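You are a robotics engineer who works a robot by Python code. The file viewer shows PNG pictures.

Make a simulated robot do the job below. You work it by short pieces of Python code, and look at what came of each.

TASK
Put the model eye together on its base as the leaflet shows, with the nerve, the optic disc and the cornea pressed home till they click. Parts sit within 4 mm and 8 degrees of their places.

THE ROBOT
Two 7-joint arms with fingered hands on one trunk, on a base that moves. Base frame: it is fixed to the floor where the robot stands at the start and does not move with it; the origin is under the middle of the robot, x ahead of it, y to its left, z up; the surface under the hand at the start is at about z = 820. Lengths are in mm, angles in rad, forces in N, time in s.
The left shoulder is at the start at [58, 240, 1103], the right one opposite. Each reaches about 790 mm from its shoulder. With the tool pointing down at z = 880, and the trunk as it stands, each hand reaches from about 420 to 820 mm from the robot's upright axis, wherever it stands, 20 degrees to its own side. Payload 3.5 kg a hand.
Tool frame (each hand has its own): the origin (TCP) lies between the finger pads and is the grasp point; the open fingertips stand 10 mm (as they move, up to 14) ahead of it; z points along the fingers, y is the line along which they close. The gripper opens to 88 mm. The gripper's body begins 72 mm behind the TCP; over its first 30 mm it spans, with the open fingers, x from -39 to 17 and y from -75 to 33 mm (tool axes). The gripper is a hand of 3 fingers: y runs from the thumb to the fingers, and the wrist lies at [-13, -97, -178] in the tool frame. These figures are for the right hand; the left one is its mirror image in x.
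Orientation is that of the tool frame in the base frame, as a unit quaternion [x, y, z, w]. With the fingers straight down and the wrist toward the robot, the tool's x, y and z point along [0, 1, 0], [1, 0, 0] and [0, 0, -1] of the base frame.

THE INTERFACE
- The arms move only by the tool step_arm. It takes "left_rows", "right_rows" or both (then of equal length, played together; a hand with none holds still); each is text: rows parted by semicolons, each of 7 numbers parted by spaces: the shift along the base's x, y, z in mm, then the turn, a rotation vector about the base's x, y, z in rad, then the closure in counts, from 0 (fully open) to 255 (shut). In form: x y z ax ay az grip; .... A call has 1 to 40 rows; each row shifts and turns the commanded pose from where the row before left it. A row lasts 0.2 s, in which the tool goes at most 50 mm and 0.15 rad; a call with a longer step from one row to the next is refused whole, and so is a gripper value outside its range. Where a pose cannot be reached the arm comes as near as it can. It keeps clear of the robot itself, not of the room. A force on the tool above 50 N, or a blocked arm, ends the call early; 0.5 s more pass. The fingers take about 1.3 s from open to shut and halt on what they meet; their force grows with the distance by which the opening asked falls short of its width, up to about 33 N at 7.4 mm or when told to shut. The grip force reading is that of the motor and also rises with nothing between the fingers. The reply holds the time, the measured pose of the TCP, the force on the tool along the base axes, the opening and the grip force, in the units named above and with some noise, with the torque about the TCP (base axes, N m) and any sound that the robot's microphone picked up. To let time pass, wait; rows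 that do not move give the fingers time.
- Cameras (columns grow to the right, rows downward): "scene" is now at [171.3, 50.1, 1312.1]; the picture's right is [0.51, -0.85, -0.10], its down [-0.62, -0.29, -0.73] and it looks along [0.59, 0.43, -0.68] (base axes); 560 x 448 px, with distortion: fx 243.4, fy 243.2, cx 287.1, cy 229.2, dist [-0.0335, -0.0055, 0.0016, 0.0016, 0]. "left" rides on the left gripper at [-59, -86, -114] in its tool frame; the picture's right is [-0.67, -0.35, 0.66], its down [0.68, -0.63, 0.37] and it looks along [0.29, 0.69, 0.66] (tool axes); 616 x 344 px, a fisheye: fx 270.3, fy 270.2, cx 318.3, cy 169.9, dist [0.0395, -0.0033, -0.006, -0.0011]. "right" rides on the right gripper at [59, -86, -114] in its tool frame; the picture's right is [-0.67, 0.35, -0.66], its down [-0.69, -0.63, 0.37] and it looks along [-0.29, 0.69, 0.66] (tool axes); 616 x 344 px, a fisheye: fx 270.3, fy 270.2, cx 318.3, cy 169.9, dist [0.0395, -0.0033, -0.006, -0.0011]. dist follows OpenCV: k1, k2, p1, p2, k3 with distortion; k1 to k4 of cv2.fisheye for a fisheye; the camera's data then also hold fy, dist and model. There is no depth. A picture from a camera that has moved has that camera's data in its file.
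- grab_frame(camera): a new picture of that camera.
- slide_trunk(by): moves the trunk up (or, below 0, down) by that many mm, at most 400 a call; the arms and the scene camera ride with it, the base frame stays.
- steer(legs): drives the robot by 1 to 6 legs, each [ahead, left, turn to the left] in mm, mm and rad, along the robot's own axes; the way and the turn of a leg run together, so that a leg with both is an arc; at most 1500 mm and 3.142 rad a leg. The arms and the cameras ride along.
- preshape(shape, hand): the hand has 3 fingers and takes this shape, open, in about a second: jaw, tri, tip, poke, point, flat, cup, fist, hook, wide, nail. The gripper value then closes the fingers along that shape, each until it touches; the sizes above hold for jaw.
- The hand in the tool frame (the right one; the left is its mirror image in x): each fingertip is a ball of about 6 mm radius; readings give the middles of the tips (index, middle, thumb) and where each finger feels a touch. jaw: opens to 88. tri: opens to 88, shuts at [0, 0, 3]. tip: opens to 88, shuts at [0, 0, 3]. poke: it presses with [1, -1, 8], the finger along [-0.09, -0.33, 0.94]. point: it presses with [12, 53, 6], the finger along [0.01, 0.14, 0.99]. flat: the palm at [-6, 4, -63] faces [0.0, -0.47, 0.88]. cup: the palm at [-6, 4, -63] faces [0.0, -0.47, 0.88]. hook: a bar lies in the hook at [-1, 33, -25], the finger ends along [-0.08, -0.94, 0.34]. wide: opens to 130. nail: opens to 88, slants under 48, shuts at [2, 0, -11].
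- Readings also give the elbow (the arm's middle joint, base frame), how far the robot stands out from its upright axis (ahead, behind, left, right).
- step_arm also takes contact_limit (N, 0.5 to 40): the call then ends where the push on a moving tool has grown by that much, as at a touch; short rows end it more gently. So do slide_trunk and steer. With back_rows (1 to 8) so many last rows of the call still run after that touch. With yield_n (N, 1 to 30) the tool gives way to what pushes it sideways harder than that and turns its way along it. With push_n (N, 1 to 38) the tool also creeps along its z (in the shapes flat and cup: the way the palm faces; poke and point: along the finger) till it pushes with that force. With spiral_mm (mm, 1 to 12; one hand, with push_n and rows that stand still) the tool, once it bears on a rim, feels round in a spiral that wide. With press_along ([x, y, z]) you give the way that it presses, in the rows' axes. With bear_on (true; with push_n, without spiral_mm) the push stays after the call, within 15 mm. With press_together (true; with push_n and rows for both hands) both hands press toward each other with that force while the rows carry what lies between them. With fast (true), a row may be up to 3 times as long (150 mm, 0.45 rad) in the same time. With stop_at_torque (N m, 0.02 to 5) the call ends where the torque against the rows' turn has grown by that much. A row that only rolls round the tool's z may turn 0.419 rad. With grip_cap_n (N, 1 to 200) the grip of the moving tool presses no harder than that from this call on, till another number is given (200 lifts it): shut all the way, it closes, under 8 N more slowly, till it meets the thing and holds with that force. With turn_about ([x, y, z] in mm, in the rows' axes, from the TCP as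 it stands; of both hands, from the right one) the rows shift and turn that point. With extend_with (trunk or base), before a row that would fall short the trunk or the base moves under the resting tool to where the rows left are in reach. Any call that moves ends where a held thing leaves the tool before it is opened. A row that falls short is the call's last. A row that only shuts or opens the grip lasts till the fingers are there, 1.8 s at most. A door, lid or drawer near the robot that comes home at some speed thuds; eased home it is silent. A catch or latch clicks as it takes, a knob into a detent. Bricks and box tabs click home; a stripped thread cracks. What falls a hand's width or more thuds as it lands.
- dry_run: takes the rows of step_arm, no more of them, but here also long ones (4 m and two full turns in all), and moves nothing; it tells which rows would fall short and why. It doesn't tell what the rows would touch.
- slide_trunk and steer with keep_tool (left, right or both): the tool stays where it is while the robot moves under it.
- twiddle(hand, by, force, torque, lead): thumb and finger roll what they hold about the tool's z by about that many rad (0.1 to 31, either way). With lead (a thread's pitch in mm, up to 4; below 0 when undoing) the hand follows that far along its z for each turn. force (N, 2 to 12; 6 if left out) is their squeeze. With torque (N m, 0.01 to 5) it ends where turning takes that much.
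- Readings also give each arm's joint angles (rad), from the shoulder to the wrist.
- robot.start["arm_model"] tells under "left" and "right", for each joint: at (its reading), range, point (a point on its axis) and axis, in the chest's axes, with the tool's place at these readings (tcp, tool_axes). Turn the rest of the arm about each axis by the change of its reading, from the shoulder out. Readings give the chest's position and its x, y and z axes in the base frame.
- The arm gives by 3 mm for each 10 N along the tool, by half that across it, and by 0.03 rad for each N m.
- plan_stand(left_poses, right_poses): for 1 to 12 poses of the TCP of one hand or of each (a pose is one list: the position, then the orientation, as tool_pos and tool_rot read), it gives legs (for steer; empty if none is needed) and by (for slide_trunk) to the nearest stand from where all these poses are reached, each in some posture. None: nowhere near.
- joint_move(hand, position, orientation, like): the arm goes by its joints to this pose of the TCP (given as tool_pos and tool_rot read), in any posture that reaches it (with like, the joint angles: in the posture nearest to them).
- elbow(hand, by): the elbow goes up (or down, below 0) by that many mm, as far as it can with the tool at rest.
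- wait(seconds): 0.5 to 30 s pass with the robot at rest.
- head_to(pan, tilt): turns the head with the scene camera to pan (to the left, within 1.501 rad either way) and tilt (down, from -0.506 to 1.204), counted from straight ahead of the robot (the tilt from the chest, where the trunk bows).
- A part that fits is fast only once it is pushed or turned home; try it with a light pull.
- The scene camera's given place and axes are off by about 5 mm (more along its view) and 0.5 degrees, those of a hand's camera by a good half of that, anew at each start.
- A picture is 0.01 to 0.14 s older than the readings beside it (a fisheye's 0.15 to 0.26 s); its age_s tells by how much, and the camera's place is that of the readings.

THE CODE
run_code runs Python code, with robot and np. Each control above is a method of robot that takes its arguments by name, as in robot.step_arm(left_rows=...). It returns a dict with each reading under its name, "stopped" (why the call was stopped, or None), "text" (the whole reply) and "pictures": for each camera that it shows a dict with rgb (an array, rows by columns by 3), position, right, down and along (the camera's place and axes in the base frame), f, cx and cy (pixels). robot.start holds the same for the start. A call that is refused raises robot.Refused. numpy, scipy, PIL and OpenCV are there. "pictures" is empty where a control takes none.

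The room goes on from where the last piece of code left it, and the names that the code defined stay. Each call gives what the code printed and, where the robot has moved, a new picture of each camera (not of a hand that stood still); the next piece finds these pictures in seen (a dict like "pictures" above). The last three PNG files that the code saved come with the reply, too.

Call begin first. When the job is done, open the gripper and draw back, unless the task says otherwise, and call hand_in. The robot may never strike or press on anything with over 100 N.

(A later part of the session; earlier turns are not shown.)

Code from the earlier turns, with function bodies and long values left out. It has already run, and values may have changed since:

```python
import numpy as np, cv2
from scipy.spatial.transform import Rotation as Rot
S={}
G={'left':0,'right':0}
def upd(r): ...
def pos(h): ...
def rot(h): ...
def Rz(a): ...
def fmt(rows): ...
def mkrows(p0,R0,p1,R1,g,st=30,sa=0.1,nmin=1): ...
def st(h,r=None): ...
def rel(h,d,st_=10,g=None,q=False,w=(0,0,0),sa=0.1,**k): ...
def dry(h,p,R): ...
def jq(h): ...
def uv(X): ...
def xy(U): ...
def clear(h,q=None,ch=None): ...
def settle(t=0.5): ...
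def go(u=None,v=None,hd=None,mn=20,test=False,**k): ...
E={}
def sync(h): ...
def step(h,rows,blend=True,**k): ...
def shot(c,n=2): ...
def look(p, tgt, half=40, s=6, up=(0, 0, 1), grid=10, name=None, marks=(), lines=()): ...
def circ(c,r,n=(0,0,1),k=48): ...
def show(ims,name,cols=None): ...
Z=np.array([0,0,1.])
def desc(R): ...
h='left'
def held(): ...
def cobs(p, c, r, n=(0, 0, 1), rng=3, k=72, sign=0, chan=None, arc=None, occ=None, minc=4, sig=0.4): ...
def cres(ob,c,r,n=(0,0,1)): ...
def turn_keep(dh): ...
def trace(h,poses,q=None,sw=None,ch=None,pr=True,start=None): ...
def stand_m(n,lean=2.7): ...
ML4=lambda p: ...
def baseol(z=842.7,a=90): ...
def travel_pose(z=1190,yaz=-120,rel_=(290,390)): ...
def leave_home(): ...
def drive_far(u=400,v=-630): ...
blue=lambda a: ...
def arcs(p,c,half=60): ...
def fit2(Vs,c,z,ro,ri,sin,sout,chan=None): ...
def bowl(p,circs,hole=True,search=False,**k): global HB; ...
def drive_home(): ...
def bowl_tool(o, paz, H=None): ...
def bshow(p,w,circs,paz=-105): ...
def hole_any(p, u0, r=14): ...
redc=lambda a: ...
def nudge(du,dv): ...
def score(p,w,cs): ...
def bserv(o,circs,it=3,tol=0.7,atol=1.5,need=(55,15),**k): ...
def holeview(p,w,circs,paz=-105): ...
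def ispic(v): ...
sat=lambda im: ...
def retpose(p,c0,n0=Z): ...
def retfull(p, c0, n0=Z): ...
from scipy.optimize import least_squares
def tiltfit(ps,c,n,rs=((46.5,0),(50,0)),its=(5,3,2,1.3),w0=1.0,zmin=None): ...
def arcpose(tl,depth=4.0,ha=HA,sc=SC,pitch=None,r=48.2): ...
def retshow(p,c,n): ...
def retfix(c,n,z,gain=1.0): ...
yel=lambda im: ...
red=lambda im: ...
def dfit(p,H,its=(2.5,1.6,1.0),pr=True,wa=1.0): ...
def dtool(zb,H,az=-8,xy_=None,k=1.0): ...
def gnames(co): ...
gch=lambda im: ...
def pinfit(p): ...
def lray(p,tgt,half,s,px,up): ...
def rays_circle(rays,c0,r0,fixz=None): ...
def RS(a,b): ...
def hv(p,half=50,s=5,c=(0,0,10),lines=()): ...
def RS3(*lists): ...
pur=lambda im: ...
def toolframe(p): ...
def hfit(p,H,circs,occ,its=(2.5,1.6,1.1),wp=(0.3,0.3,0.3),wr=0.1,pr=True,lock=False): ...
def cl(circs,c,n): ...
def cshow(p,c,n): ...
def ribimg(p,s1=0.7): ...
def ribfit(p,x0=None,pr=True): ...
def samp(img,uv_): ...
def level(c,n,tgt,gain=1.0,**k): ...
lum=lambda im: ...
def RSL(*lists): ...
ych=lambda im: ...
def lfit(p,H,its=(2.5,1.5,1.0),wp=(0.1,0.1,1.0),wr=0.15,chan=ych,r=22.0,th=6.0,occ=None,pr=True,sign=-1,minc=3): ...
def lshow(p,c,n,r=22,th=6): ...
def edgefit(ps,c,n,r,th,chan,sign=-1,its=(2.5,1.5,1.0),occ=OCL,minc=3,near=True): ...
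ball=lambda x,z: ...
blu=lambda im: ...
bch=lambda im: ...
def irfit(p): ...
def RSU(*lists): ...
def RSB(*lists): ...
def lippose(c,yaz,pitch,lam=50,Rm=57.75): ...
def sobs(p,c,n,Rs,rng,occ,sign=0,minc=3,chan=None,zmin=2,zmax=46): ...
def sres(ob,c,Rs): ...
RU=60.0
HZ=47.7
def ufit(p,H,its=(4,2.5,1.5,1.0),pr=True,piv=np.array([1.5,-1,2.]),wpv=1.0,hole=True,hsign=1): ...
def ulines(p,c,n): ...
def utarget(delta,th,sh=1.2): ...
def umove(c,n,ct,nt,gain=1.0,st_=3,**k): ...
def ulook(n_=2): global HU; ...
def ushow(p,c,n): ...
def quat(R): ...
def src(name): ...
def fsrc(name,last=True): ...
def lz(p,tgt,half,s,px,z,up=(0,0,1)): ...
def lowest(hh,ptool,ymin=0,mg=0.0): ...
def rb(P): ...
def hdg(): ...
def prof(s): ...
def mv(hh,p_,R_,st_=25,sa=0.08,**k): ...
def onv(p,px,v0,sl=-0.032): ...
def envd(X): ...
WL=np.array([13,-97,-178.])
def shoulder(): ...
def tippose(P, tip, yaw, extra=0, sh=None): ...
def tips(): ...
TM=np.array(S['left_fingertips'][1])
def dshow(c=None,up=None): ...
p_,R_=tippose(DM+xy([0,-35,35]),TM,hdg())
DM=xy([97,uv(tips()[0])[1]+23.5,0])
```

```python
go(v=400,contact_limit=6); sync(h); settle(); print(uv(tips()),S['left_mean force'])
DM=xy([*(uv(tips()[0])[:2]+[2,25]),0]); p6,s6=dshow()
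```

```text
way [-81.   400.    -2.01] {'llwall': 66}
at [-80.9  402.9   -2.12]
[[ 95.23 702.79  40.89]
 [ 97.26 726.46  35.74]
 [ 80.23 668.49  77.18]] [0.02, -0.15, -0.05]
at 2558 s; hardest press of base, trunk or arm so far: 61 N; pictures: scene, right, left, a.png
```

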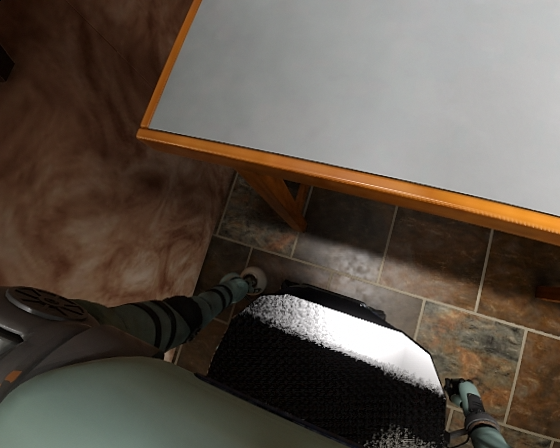

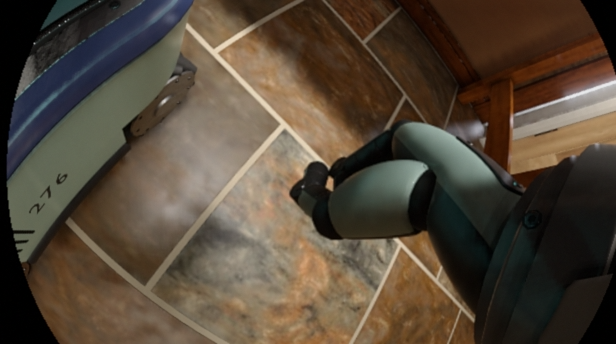

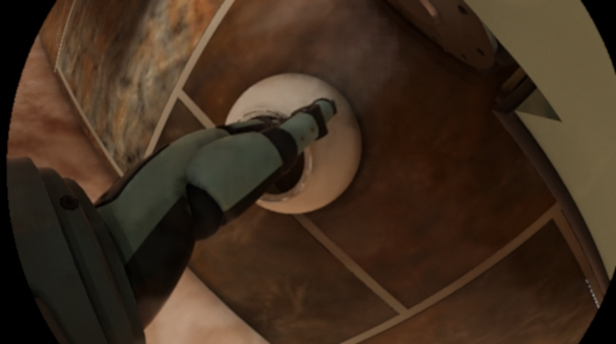

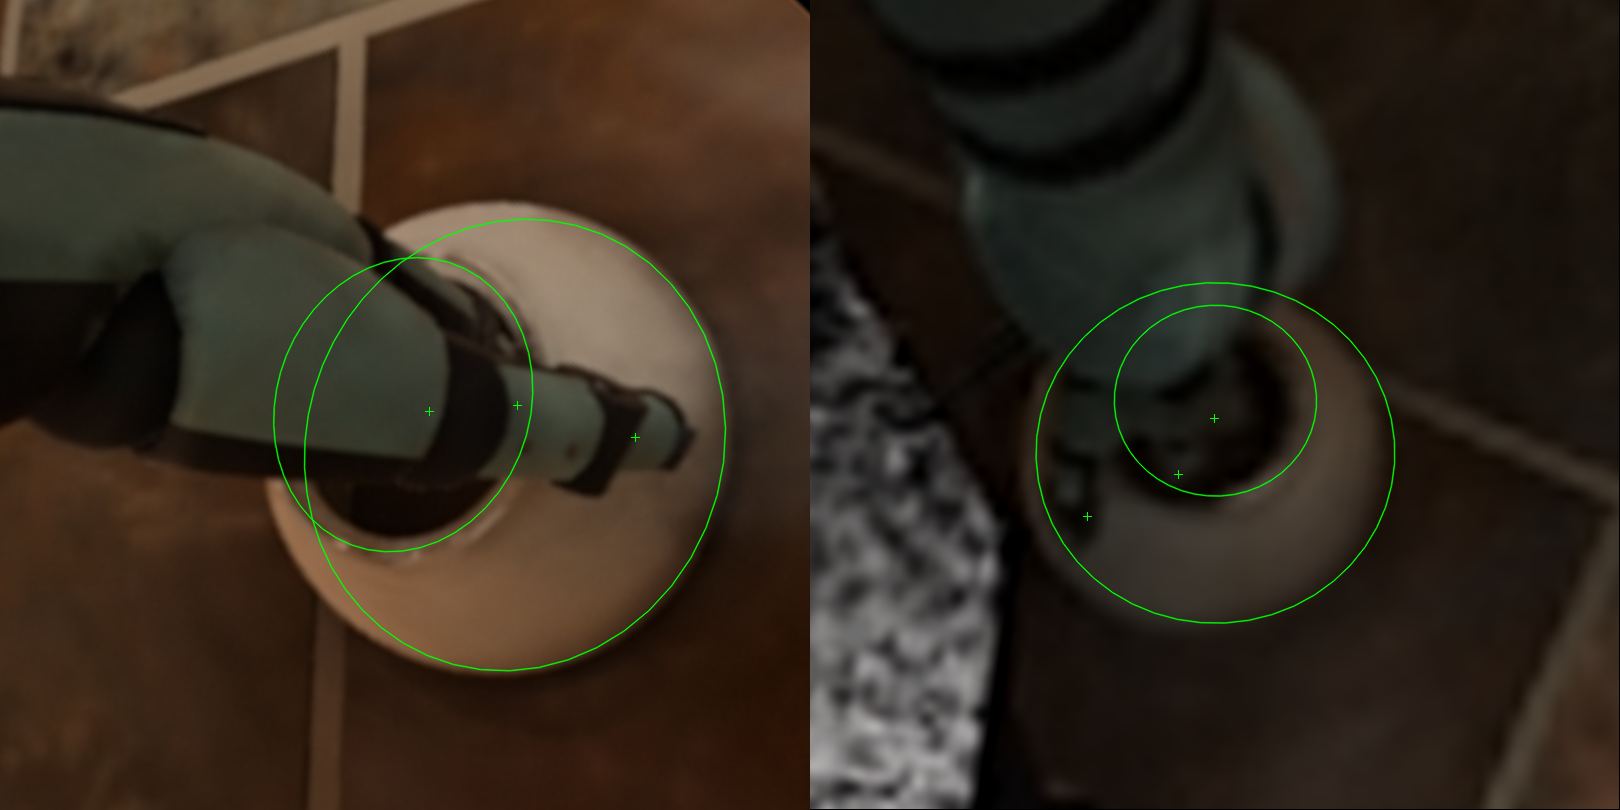

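```python
go(u=-330,v=130,contact_limit=6); sync(h); settle(); print(uv(tips()),S['left_mean force'])
DM=xy([*(uv(tips()[0])[:2]+[17,20]),0]); p6,s6=dshow()
```

```text
way [-330.    130.     -2.12] {}
at [-328.27  129.01   -2.29]
[[-151.05  426.78   39.23]
 [-148.79  450.44   34.09]
 [-166.4   392.61   75.48]] [0.36, 0.37, 0.13]
at 2572 s; hardest press of base, trunk or arm so far: 61 N; pictures: scene, right, left, a.png
```

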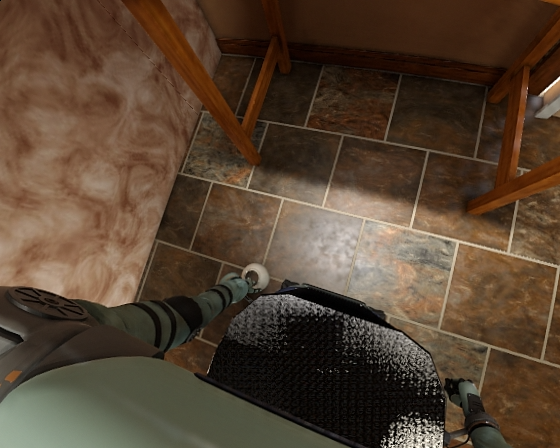

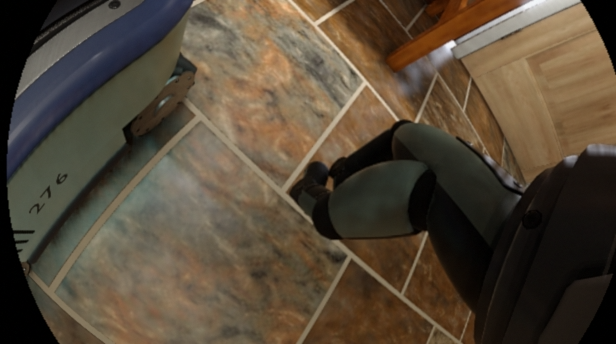

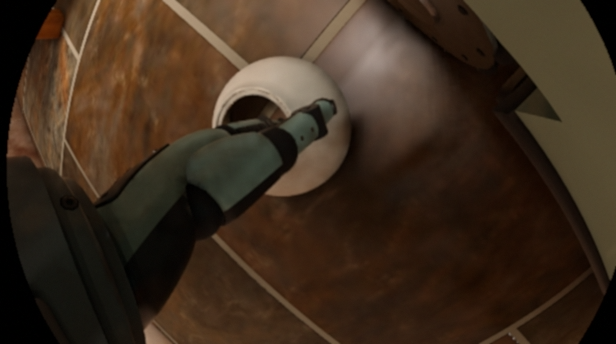

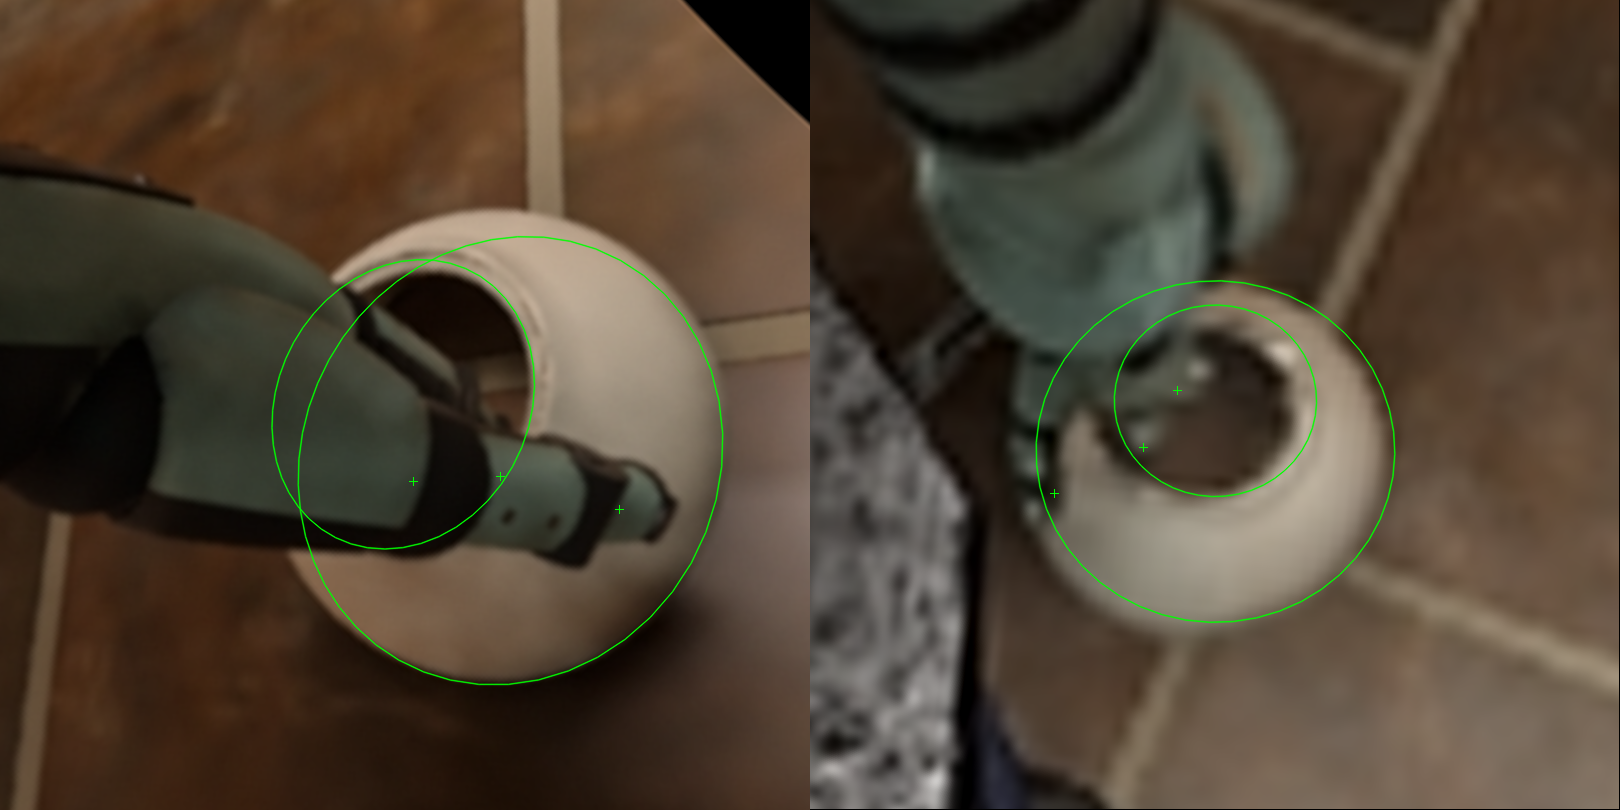

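```python
rel(h,xy([10,10,0]),q=True); rel(h,[0,0,45])
upd(robot.preshape(shape='wide',hand=h)); G[h]=0; step(h,[[0]*6+[60]]); TM=np.array(S['left_fingertips'][1]); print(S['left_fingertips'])
p_,R_=tippose(DM+xy([0,8,72]),TM,hdg()); mv(h,p_,R_,st_=10); p7,s7=dshow()
for f in ['cobs','cres','cfit','sobs','sres','ulines']: print(fsrc(f))
```

```text
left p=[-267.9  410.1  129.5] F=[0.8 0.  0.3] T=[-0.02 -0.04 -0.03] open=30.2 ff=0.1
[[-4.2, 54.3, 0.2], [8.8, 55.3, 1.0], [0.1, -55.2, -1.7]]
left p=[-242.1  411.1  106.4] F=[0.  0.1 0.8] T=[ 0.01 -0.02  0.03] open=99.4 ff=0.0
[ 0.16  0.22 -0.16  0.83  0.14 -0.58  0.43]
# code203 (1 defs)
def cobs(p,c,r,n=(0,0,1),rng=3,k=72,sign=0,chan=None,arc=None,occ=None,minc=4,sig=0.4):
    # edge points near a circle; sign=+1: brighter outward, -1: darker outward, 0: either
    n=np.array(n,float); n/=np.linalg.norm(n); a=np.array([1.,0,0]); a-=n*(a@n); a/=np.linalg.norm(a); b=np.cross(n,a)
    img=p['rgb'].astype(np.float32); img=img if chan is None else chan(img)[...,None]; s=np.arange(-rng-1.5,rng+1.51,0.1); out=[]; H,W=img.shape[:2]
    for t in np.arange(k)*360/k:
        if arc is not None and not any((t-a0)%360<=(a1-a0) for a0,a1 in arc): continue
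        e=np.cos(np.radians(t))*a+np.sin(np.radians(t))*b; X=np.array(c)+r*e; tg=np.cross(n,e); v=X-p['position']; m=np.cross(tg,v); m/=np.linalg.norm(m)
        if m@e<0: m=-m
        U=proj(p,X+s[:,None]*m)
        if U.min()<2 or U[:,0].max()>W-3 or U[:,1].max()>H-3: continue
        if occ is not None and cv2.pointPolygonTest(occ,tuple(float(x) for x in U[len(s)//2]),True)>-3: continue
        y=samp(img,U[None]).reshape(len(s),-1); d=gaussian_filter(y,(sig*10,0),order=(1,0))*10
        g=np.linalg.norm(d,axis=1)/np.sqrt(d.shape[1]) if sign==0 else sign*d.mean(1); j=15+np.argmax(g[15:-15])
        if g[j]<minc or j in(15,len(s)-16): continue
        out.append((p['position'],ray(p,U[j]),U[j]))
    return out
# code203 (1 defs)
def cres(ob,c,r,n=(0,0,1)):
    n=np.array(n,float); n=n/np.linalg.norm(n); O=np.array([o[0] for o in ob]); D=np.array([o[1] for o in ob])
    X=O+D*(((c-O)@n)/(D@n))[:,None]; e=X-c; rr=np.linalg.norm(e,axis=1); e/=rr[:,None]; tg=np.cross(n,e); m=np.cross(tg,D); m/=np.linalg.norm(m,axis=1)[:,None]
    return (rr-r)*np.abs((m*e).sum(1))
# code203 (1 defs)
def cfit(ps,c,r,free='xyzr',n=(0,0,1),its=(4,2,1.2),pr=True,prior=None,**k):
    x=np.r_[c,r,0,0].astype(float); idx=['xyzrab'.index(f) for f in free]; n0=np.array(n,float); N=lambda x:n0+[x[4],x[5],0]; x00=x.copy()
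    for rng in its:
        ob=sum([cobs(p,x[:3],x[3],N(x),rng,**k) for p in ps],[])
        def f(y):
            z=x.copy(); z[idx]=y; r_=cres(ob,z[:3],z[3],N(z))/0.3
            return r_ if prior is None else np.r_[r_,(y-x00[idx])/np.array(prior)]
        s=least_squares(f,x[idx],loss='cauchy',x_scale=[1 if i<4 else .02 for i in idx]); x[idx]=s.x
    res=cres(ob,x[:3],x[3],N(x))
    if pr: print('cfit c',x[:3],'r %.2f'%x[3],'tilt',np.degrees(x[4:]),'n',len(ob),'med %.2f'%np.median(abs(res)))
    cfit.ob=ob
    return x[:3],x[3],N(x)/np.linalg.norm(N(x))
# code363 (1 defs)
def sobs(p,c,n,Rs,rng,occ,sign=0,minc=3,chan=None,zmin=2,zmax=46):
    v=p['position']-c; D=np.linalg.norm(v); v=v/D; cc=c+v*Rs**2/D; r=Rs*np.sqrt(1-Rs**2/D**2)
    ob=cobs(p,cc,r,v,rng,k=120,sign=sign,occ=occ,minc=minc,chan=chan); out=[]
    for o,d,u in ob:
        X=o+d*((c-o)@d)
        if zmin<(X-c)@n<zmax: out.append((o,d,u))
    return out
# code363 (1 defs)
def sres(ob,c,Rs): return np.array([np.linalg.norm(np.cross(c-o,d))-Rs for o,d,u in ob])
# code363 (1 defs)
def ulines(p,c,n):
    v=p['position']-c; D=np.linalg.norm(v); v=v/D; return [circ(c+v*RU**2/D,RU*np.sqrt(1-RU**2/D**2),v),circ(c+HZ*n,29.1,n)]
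at 2579 s; hardest press of base, trunk or arm so far: 61 N; pictures: scene, left, a.png
```

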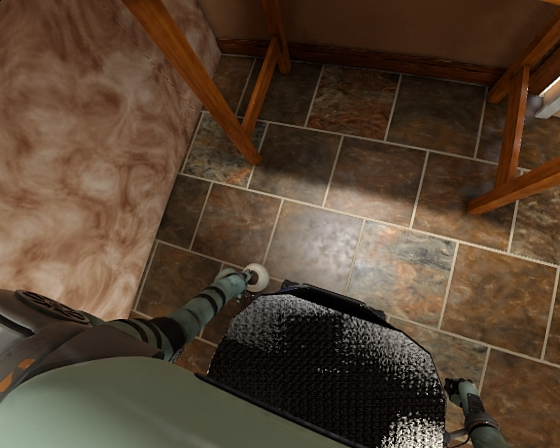

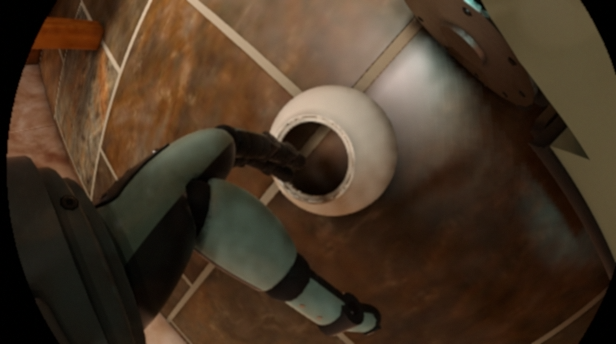

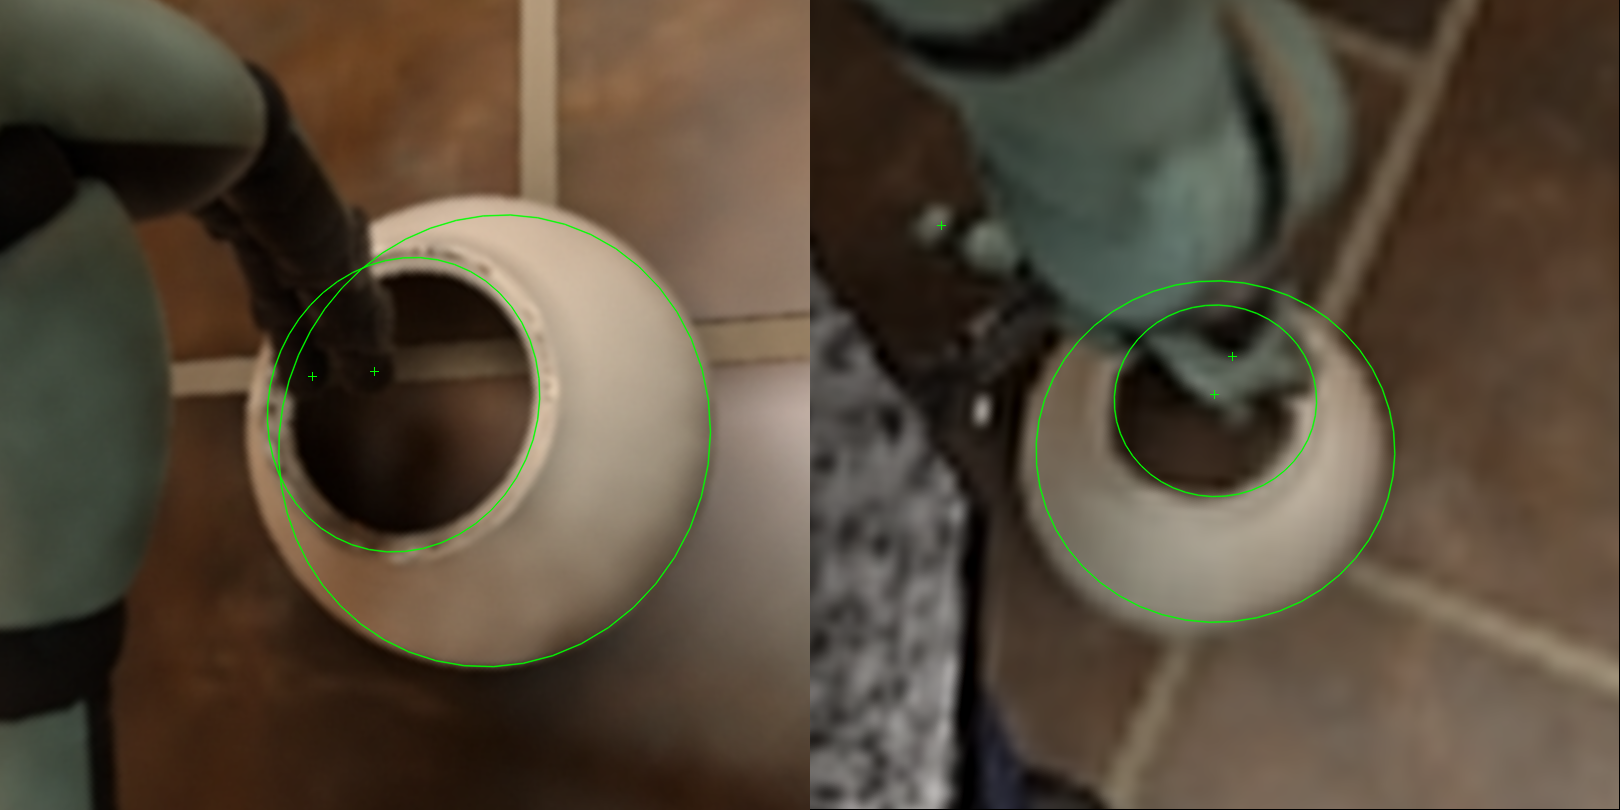

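```python
OCF=np.array([[0,150],[225,115],[275,130],[308,150],[308,190],[275,195],[390,305],[385,344],[0,344]],np.float32)
def dfit(p,c0,n0=Z,free_n=False,its=(5,3,1.5,1.0),occ=OCF,pr=True,hsign=1):
    c=np.array(c0,float); n=np.array(n0,float); e1=np.cross(n,[1,0.1,0]); e1/=np.linalg.norm(e1); e2=np.cross(n,e1); c00=c.copy(); n00=n.copy()
    for rng in its:
        o1=sobs(p,c,n,RU,rng,occ); o2=cobs(p,c+HZ*n,29.1,n,min(rng,3),k=90,sign=hsign,occ=occ)
        def N(x): n_=n00+(x[3]*e1+x[4]*e2 if free_n else 0); return n_/np.linalg.norm(n_)
        def f(x): return np.concatenate([sres(o1,c00+x[:3],RU) if o1 else [],cres(o2,c00+x[:3]+HZ*N(x),29.1,N(x)) if o2 else [],0.01*x[:3],0.5*x[3:]])
        x=least_squares(f,np.zeros(5),loss='soft_l1',f_scale=0.25).x; c=c00+x[:3]; n=N(x)
    if pr: print('dome',c,'uv',uv(c),'n',n,len(o1),len(o2),'med %.2f %.2f'%(np.median(abs(sres(o1,c,RU))) if o1 else -1,np.median(abs(cres(o2,c+HZ*n,29.1,n))) if o2 else -1))
    return c,n
c,n=dfit(p7,DM); DM=c.copy()
x_,y_,H_=S['robot x, y, heading']; print('robot frame',Rz(hdg()).T@(DM-[x_,y_,0]),Rz(hdg()).T@(shoulder()-[x_,y_,0]))
for z in (44,42,40,38,36):
    p_,R_=tippose(DM*[1,1,0]+xy([-5,7,z]),TM,hdg()); print(z,dry(h,p_,R_)[:130].replace('\n',' '))
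show([look(p7,c+45*Z,90,4.5,up=xy([1,0,0]),lines=ulines(p7,c,n))],'a.png')
```

```text
dome [-201.57  418.9     1.17] uv [-133.59  445.26    1.17] n [0. 0. 1.] 59 60 med 0.10 0.10
robot frame [181.75 323.6    1.17] [162.77 238.4  863.88]
44 every row is in reach left fingertips at the last pose, as now bent (base frame): [[-205.0, 411.0, 45.0], [-207.0, 425.0, 44.0], [
42 every row is in reach left fingertips at the last pose, as now bent (base frame): [[-205.0, 411.0, 43.0], [-207.0, 425.0, 42.0], [
40 every row is in reach left fingertips at the last pose, as now bent (base frame): [[-205.0, 411.0, 41.0], [-207.0, 425.0, 40.0], [
38 every row is in reach left fingertips at the last pose, as now bent (base frame): [[-205.0, 411.0, 39.0], [-207.0, 425.0, 38.0], [
36 left hand would fall short: row 1 (row 1: the arm is stretched; short by 5.0 mm and 0.0 rad; no clear posture reaches the last pos
at 2579 s; hardest press of base, trunk or arm so far: 61 N; pictures: scene, a.png
```

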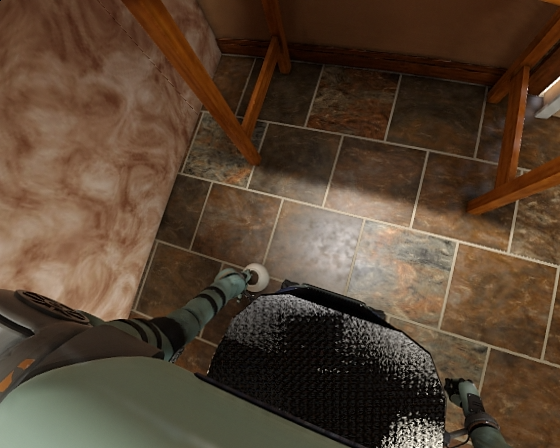

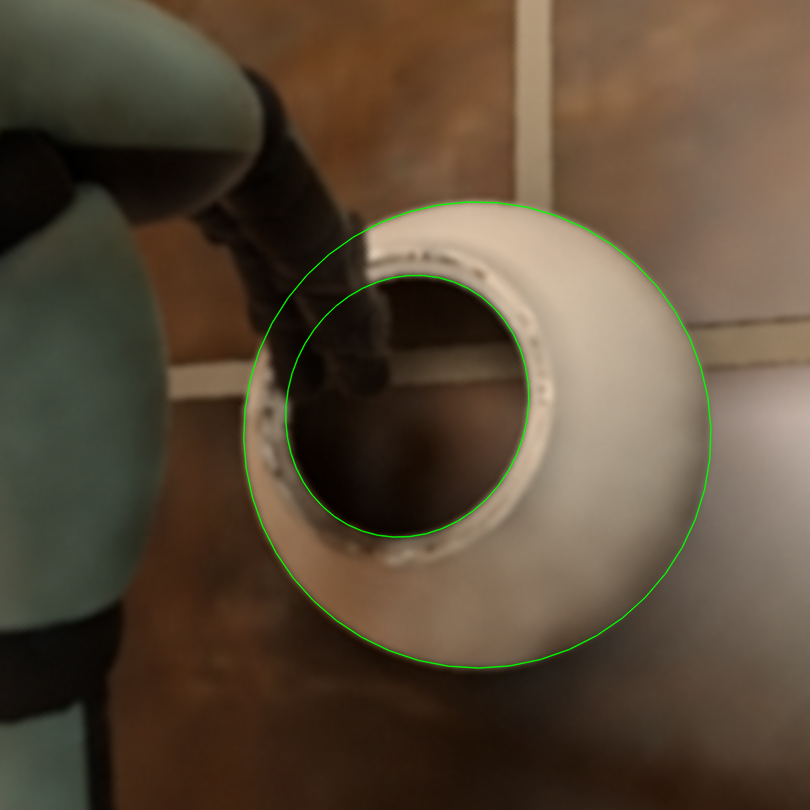

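```python
upd(robot.steer(legs=[[-8,22,0]])); sync(h)
p_,R_=tippose(DM*[1,1,0]+xy([0,11,72]),TM,hdg()); mv(h,p_,R_,st_=10)
p7=shot('left',3); DM,n=dfit(p7,DM)
fw=Rz(hdg())[:,0]; lf=Rz(hdg())[:,1]
p_,R_=tippose(DM*[1,1,0]-5*fw+11*lf+39*Z,TM,hdg()); mv(h,p_,R_,st_=6,contact_limit=4); settle()
print((tips()-DM)@Rz(hdg()),S['left_mean force'],S['chest position'])
p7,s7=dshow(); c,n=dfit(p7,DM)
```

```text
left p=[-242.6  411.8  106.4] F=[0.  0.6 0.3] T=[0.   0.02 0.01] open=99.4 ff=0.0
[ 0.16  0.19 -0.16  0.86  0.14 -0.59  0.43]
dome [-201.1   419.24    1.36] uv [-133.07  445.53    1.36] n [0. 0. 1.] 61 61 med 0.11 0.10
Traceback (most recent call last):
  File "code403", line 5, in <module>
    p_,R_=tippose(DM*[1,1,0]-5*fw+11*lf+39*Z,TM,hdg()); mv(h,p_,R_,st_=6,contact_limit=4); settle()
                                                        ~~^^^^^^^^^^^^^^^^^^^^^^^^^^^^^^^
  File "code390", line 5, in mv
    if not t.startswith('every'): raise Exception(t[:300])
                                  ^^^^^^^^^^^^^^^^^^^^^^^^
Exception: left hand would fall short: row 1 (row 1: the arm would meet the robot's body; short by 23.0 mm and 0.0 rad; another posture of the arm reaches the last pose; with extend_with the robot looks for a place from which the rows are in reach)
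left fingertips at the last pose, as now bent (base frame): [[
at 2581 s; hardest press of base, trunk or arm so far: 61 N; pictures: scene, right
```

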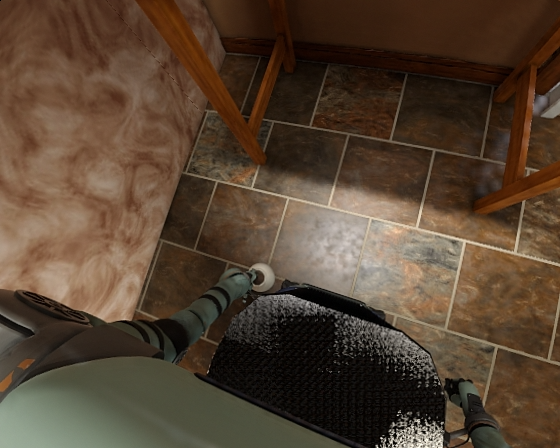

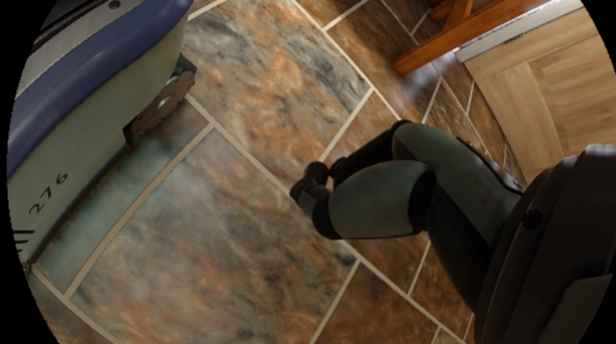

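```python
print('robot frame',Rz(hdg()).T@(DM-rb([0,0,0])))
def dry2(poses):
    rows=[]; a,B=pos(h),rot(h)
    for p_,R_ in poses: rows+=mkrows(a,B,p_,R_,G[h],25,0.1); a,B=p_,R_
    return robot.dry_run(left_rows=fmt(rows))['text'].split('\n')[0]
for ph in (-10,-20,-30,-45,-60):
    f_=Rz(hdg()+ph)[:,0]; l_=Rz(hdg()+ph)[:,1]; out=[]
    for z in (42,40,38,36,34):
        P0=DM*[1,1,0]-5*f_+11*l_; P1=DM*[1,1,0]-28*f_+11*l_
        t=dry2([tippose(P0+72*Z,TM,hdg()+ph),tippose(P0+z*Z,TM,hdg()+ph),tippose(P1+z*Z,TM,hdg()+ph)]); out.append((z,t[:110]))
        if not t.startswith('every'): break
    print(ph,out[-2:])
```

```text
robot frame [193.83 299.78   1.36]
-10 [(38, 'every row is in reach'), (36, 'left hand would fall short: row 4 (row 4: the arm is stretched; short by 4.0 mm and 0.0 rad; no clear posture ')]
-20 [(38, 'every row is in reach'), (36, 'left hand would fall short: row 6 (row 6: the arm is stretched; short by 4.0 mm and 0.0 rad; no clear posture ')]
-30 [(40, 'every row is in reach'), (38, 'left hand would fall short: row 9 (row 9: the arm is stretched; short by 11.0 mm and 0.017 rad; no clear postu')]
-45 [(40, 'every row is in reach'), (38, 'left hand would fall short: row 11 (row 11: the arm is stretched; short by 22.0 mm and 0.035 rad; no clear pos')]
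-60 [(38, 'every row is in reach'), (36, 'left hand would fall short: row 13 (row 13: the arm is stretched; short by 3.0 mm and 0.0 rad; no clear postur')]
at 2581 s; hardest press of base, trunk or arm so far: 61 N; pictures: scene
```

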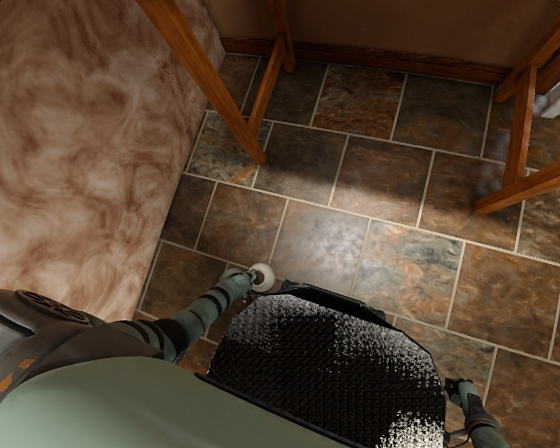

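```python
PH=hdg()-20; f_=Rz(PH)[:,0]; l_=Rz(PH)[:,1]; D0=DM*[1,1,0]
mv(h,*tippose(D0-5*f_+10*l_+72*Z,TM,PH),st_=10)
mv(h,*tippose(D0-5*f_+10*l_+40.5*Z,TM,PH),st_=5,contact_limit=4)
mv(h,*tippose(D0-33*f_+10*l_+40.3*Z,TM,PH),st_=5,contact_limit=4); settle()
p7=shot('left',3); DM,n=dfit(p7,DM-3*f_); print((tips()-DM)@Rz(PH),S['left_mean force'],S['left_touch'],S['chest position'])
p7,s7=dshow(up=f_)
```

```text
left p=[-246.6  426.4  106. ] F=[-1.1 -0.3  0.1] T=[-0.02 -0.03  0.01] open=99.5 ff=0.0
[ 0.18  0.26 -0.31  0.85  0.13 -0.57  0.25]
left p=[-248.2  427.8   77.4] F=[ 0.5 -0.1 -0.5] T=[-0.01 -0.01  0.02] open=99.5 ff=0.0
[ 0.39  0.19 -0.32  0.38 -0.01 -0.29  0.27]
left p=[-271.8  431.    77.6] F=[-0.2  0.  -0.2] T=[0.   0.02 0.01] open=99.5 ff=0.0
[ 0.39  0.19 -0.33  0.31  0.   -0.24  0.24]
dome [-205.24  419.08    0.81] uv [-137.19  446.02    0.81] n [0. 0. 1.] 46 37 med 0.10 0.09
[[ -26.61   -5.22   40.74]
 [ -26.79    9.16   38.95]
 [-107.11   -8.28  115.07]] [-0.07, -0.04, 0.14] [[-7.8, 8.6, 10.4], None, None] [-228.9, 111.4, 883.6]
at 2588 s; hardest press of base, trunk or arm so far: 61 N; pictures: scene, left, a.png
```

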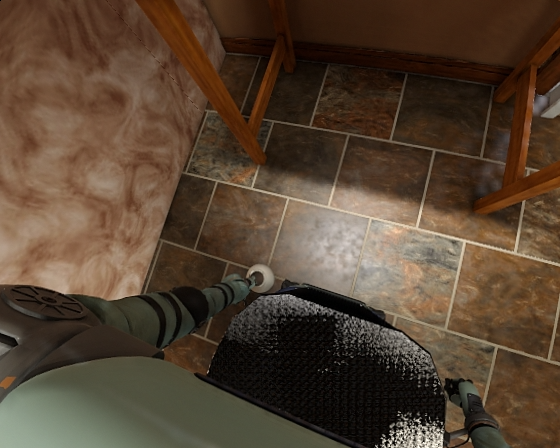

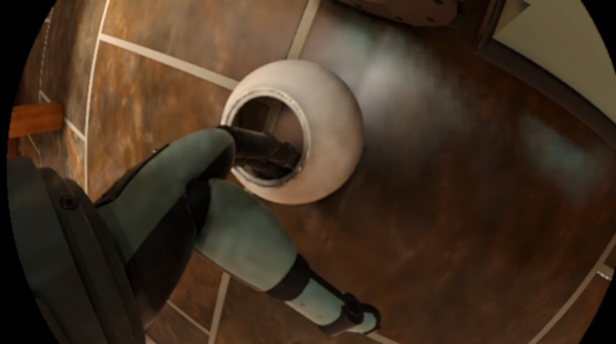

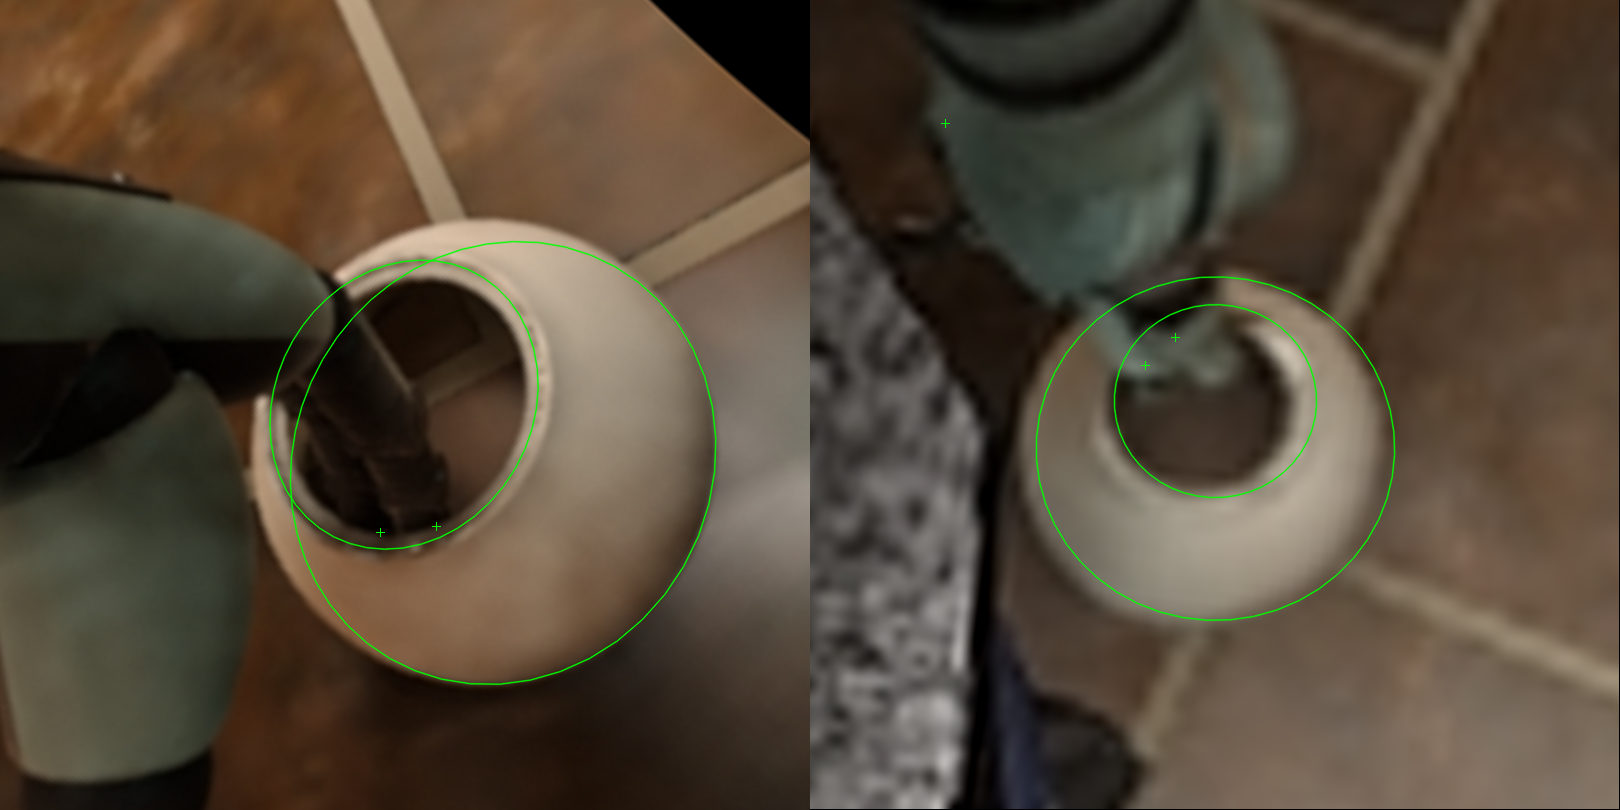

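```python
def path(poses,gs=None,**k):
    if h not in E: sync(h)
    rows=[]; a,B=E[h]
    for i,(p_,R_) in enumerate(poses):
        rows.append(list(p_-a)+list(Rot.from_matrix(R_@B.T).as_rotvec())+[int(G[h] if gs is None else gs[i])]); a,B=p_,R_
    t=robot.dry_run(left_rows=fmt(rows[:40]))['text'].split('\n')[0]
    if not t.startswith('every'): raise Exception(t[:300])
    r=step(h,rows,**k); st(h,r); print(jq(h)); return r
def scoop(deg,dw=(0,0,0),g1=None,n=None,**k):
    a,B=E[h]; W=a+B@WL; n=n or max(3,int(abs(deg)/1.3)); ax=np.cross(Z,B[:,1]-Z*B[2,1]) if abs(B[2,1])<0.9 else B[:,0]*[1,1,0]; ax=B[:,0]*[1,1,0]; ax/=np.linalg.norm(ax); P=[]
    for t in np.linspace(0,1,n+1)[1:]:
        Q=Rot.from_rotvec(ax*np.radians(deg*t)).as_matrix(); P.append((W+np.array(dw)*t+Q@(a-W),Q@B))
    return path(P,None if g1 is None else np.linspace(G[h],g1,n+1)[1:].round(),**k)
def hlook(c,n):
    p=shot('left',2); c,n=dfit(p,c,n,free_n=True,its=(7,4,2.5,1.5,1.0)); s=shot('scene',2)
    print('tilt %.1f'%np.degrees(np.arccos(n[2])),'tips r,h',[(round(float(np.linalg.norm(np.cross(t-c,n))),1),round(float((t-c)@n),1)) for t in tips()],S['left_mean force'],desc(rot(h)))
    show([look(p,c+35*n,90,4.5,up=rot(h)[:,1],lines=ulines(p,c,n),marks=tips()),look(s,c+35*n,130,3.115,marks=tips())],'a.png'); return p,c,n
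def dpred(zf=0.5,rt=(29,39.5)):
    # dome pose if it hangs on the middle tip with its far edge on a plane at height zf
    t=tips()[:2].mean(0); f=np.cross(rot(h)[:,0],Z); f/=np.linalg.norm(f); a=np.array([60+rt[0],rt[1]]); L=np.linalg.norm(a)
    th=min(np.radians(60),np.arcsin(min(1,(t[2]-zf)/L))-np.arctan2(a[1],a[0])); n=Z*np.cos(th)+f*np.sin(th); e=-f*np.cos(th)+Z*np.sin(th)
    return t-rt[0]*e-rt[1]*n,n
scoop(22,dw=[0,0,1.5]); print(tips()); c,n=dpred(); print(np.degrees(np.arccos(n[2]))); p7,c,n=hlook(c,n)
```

```text
left p=[-341.4  449.3  110. ] F=[ 0.1  0.7 -1. ] T=[-0.02  0.01  0.03] open=100.5 ff=0.1
[ 0.38  0.17 -0.24  0.34  0.14 -0.71  0.21]
[[-318.13  442.21   61.01]
 [-314.31  456.47   61.12]
 [-363.81  450.18  161.03]]
14.52915483647462
dome [-300.68  446.16   13.93] uv [-227.22  487.68   13.93] n [ 0.22 -0.1   0.97] 49 35 med 0.10 0.10
tilt 14.2 tips r,h [(27.6, 42.1), (27.9, 41.7), (96.1, 128.1)] [-0.13, -0.43, -0.41] y az -3 z az 161 el -25
at 2593 s; hardest press of base, trunk or arm so far: 61 N; pictures: scene, left, a.png
```

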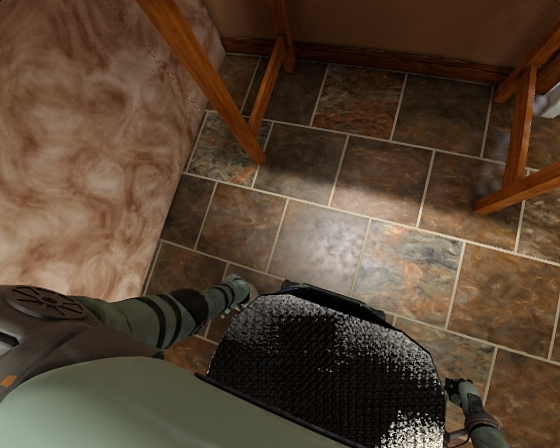

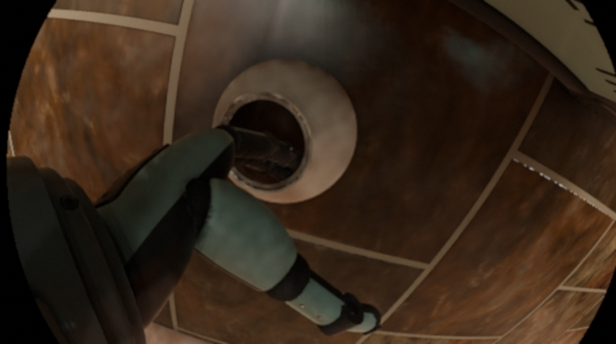

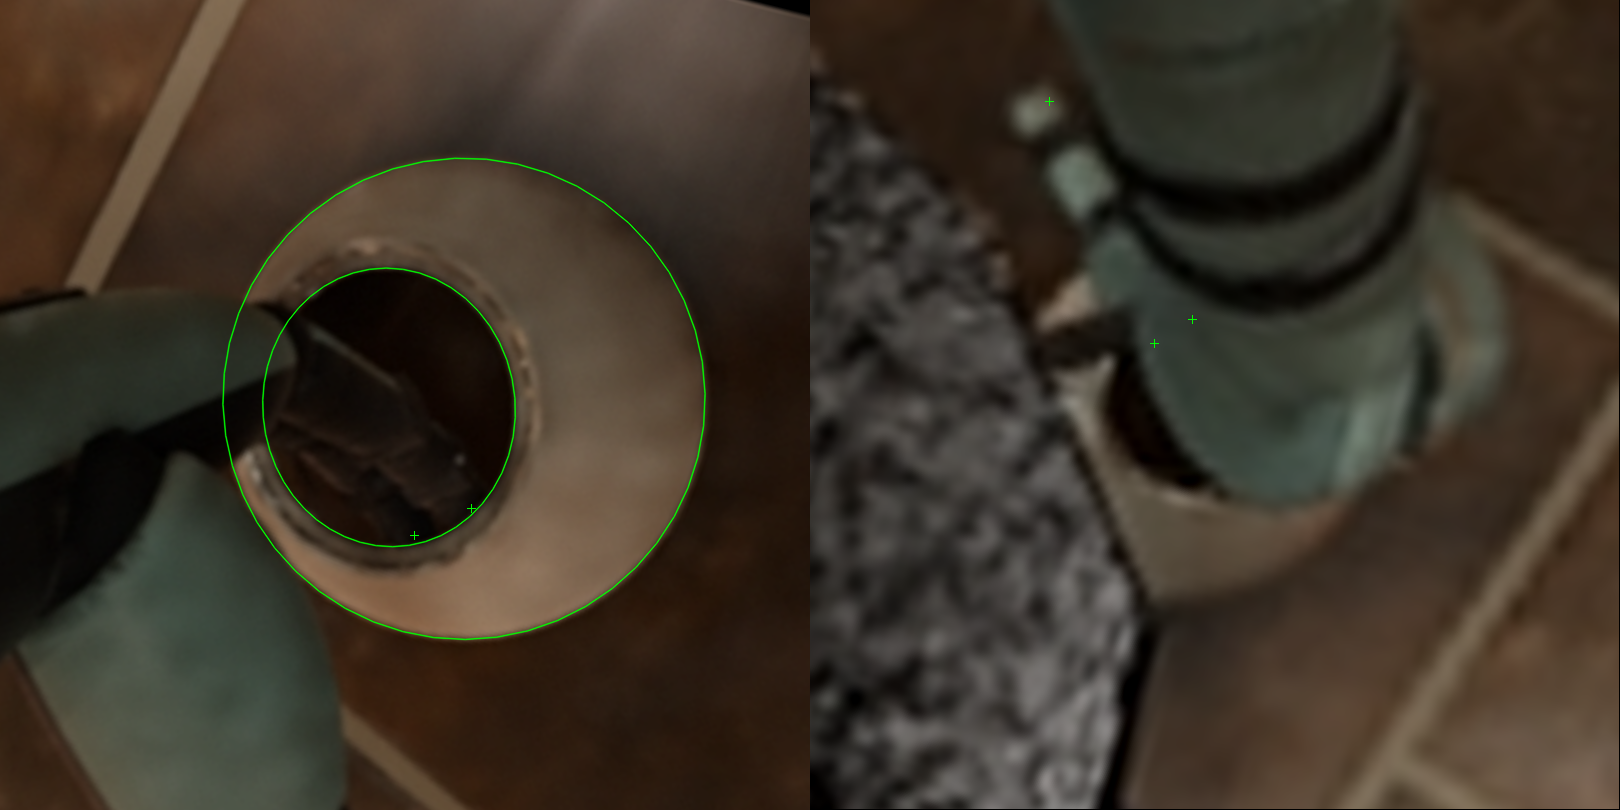

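```python
scoop(11,dw=f_*25+[0,0,1.0],g1=105,n=12); print(tips(),S['left_fingertips']); c,n=dpred(rt=(27,42)); print(np.degrees(np.arccos(n[2]))); p7,c,n=hlook(c,n)
```

```text
left p=[-344.3  449.7  138. ] F=[-0.6  0.5  0.5] T=[-0.01  0.   -0.03] open=78.2 ff=0.0
[ 0.37  0.16 -0.18  0.42  0.18 -1.03  0.27]
[[-338.23  447.21   95.18]
 [-332.63  460.33   97.08]
 [-358.87  449.94  178.91]] [[-5.1, 42.8, 4.3], [9.2, 42.8, 2.7], [0.3, -43.3, 3.3]]
56.07292429321357
dome [-373.05  456.04  111.42] uv [-297.16  508.76  111.42] n [ 0.97  0.13 -0.21] 4 9 med 24.68 1.06
tilt 101.9 tips r,h [(16.9, 37.1), (6.9, 43.1), (70.5, -1.9)] [-0.08, 0.24, -0.13] y az 5 z az 162 el -14
at 2597 s; hardest press of base, trunk or arm so far: 61 N; pictures: scene, left, a.png
```

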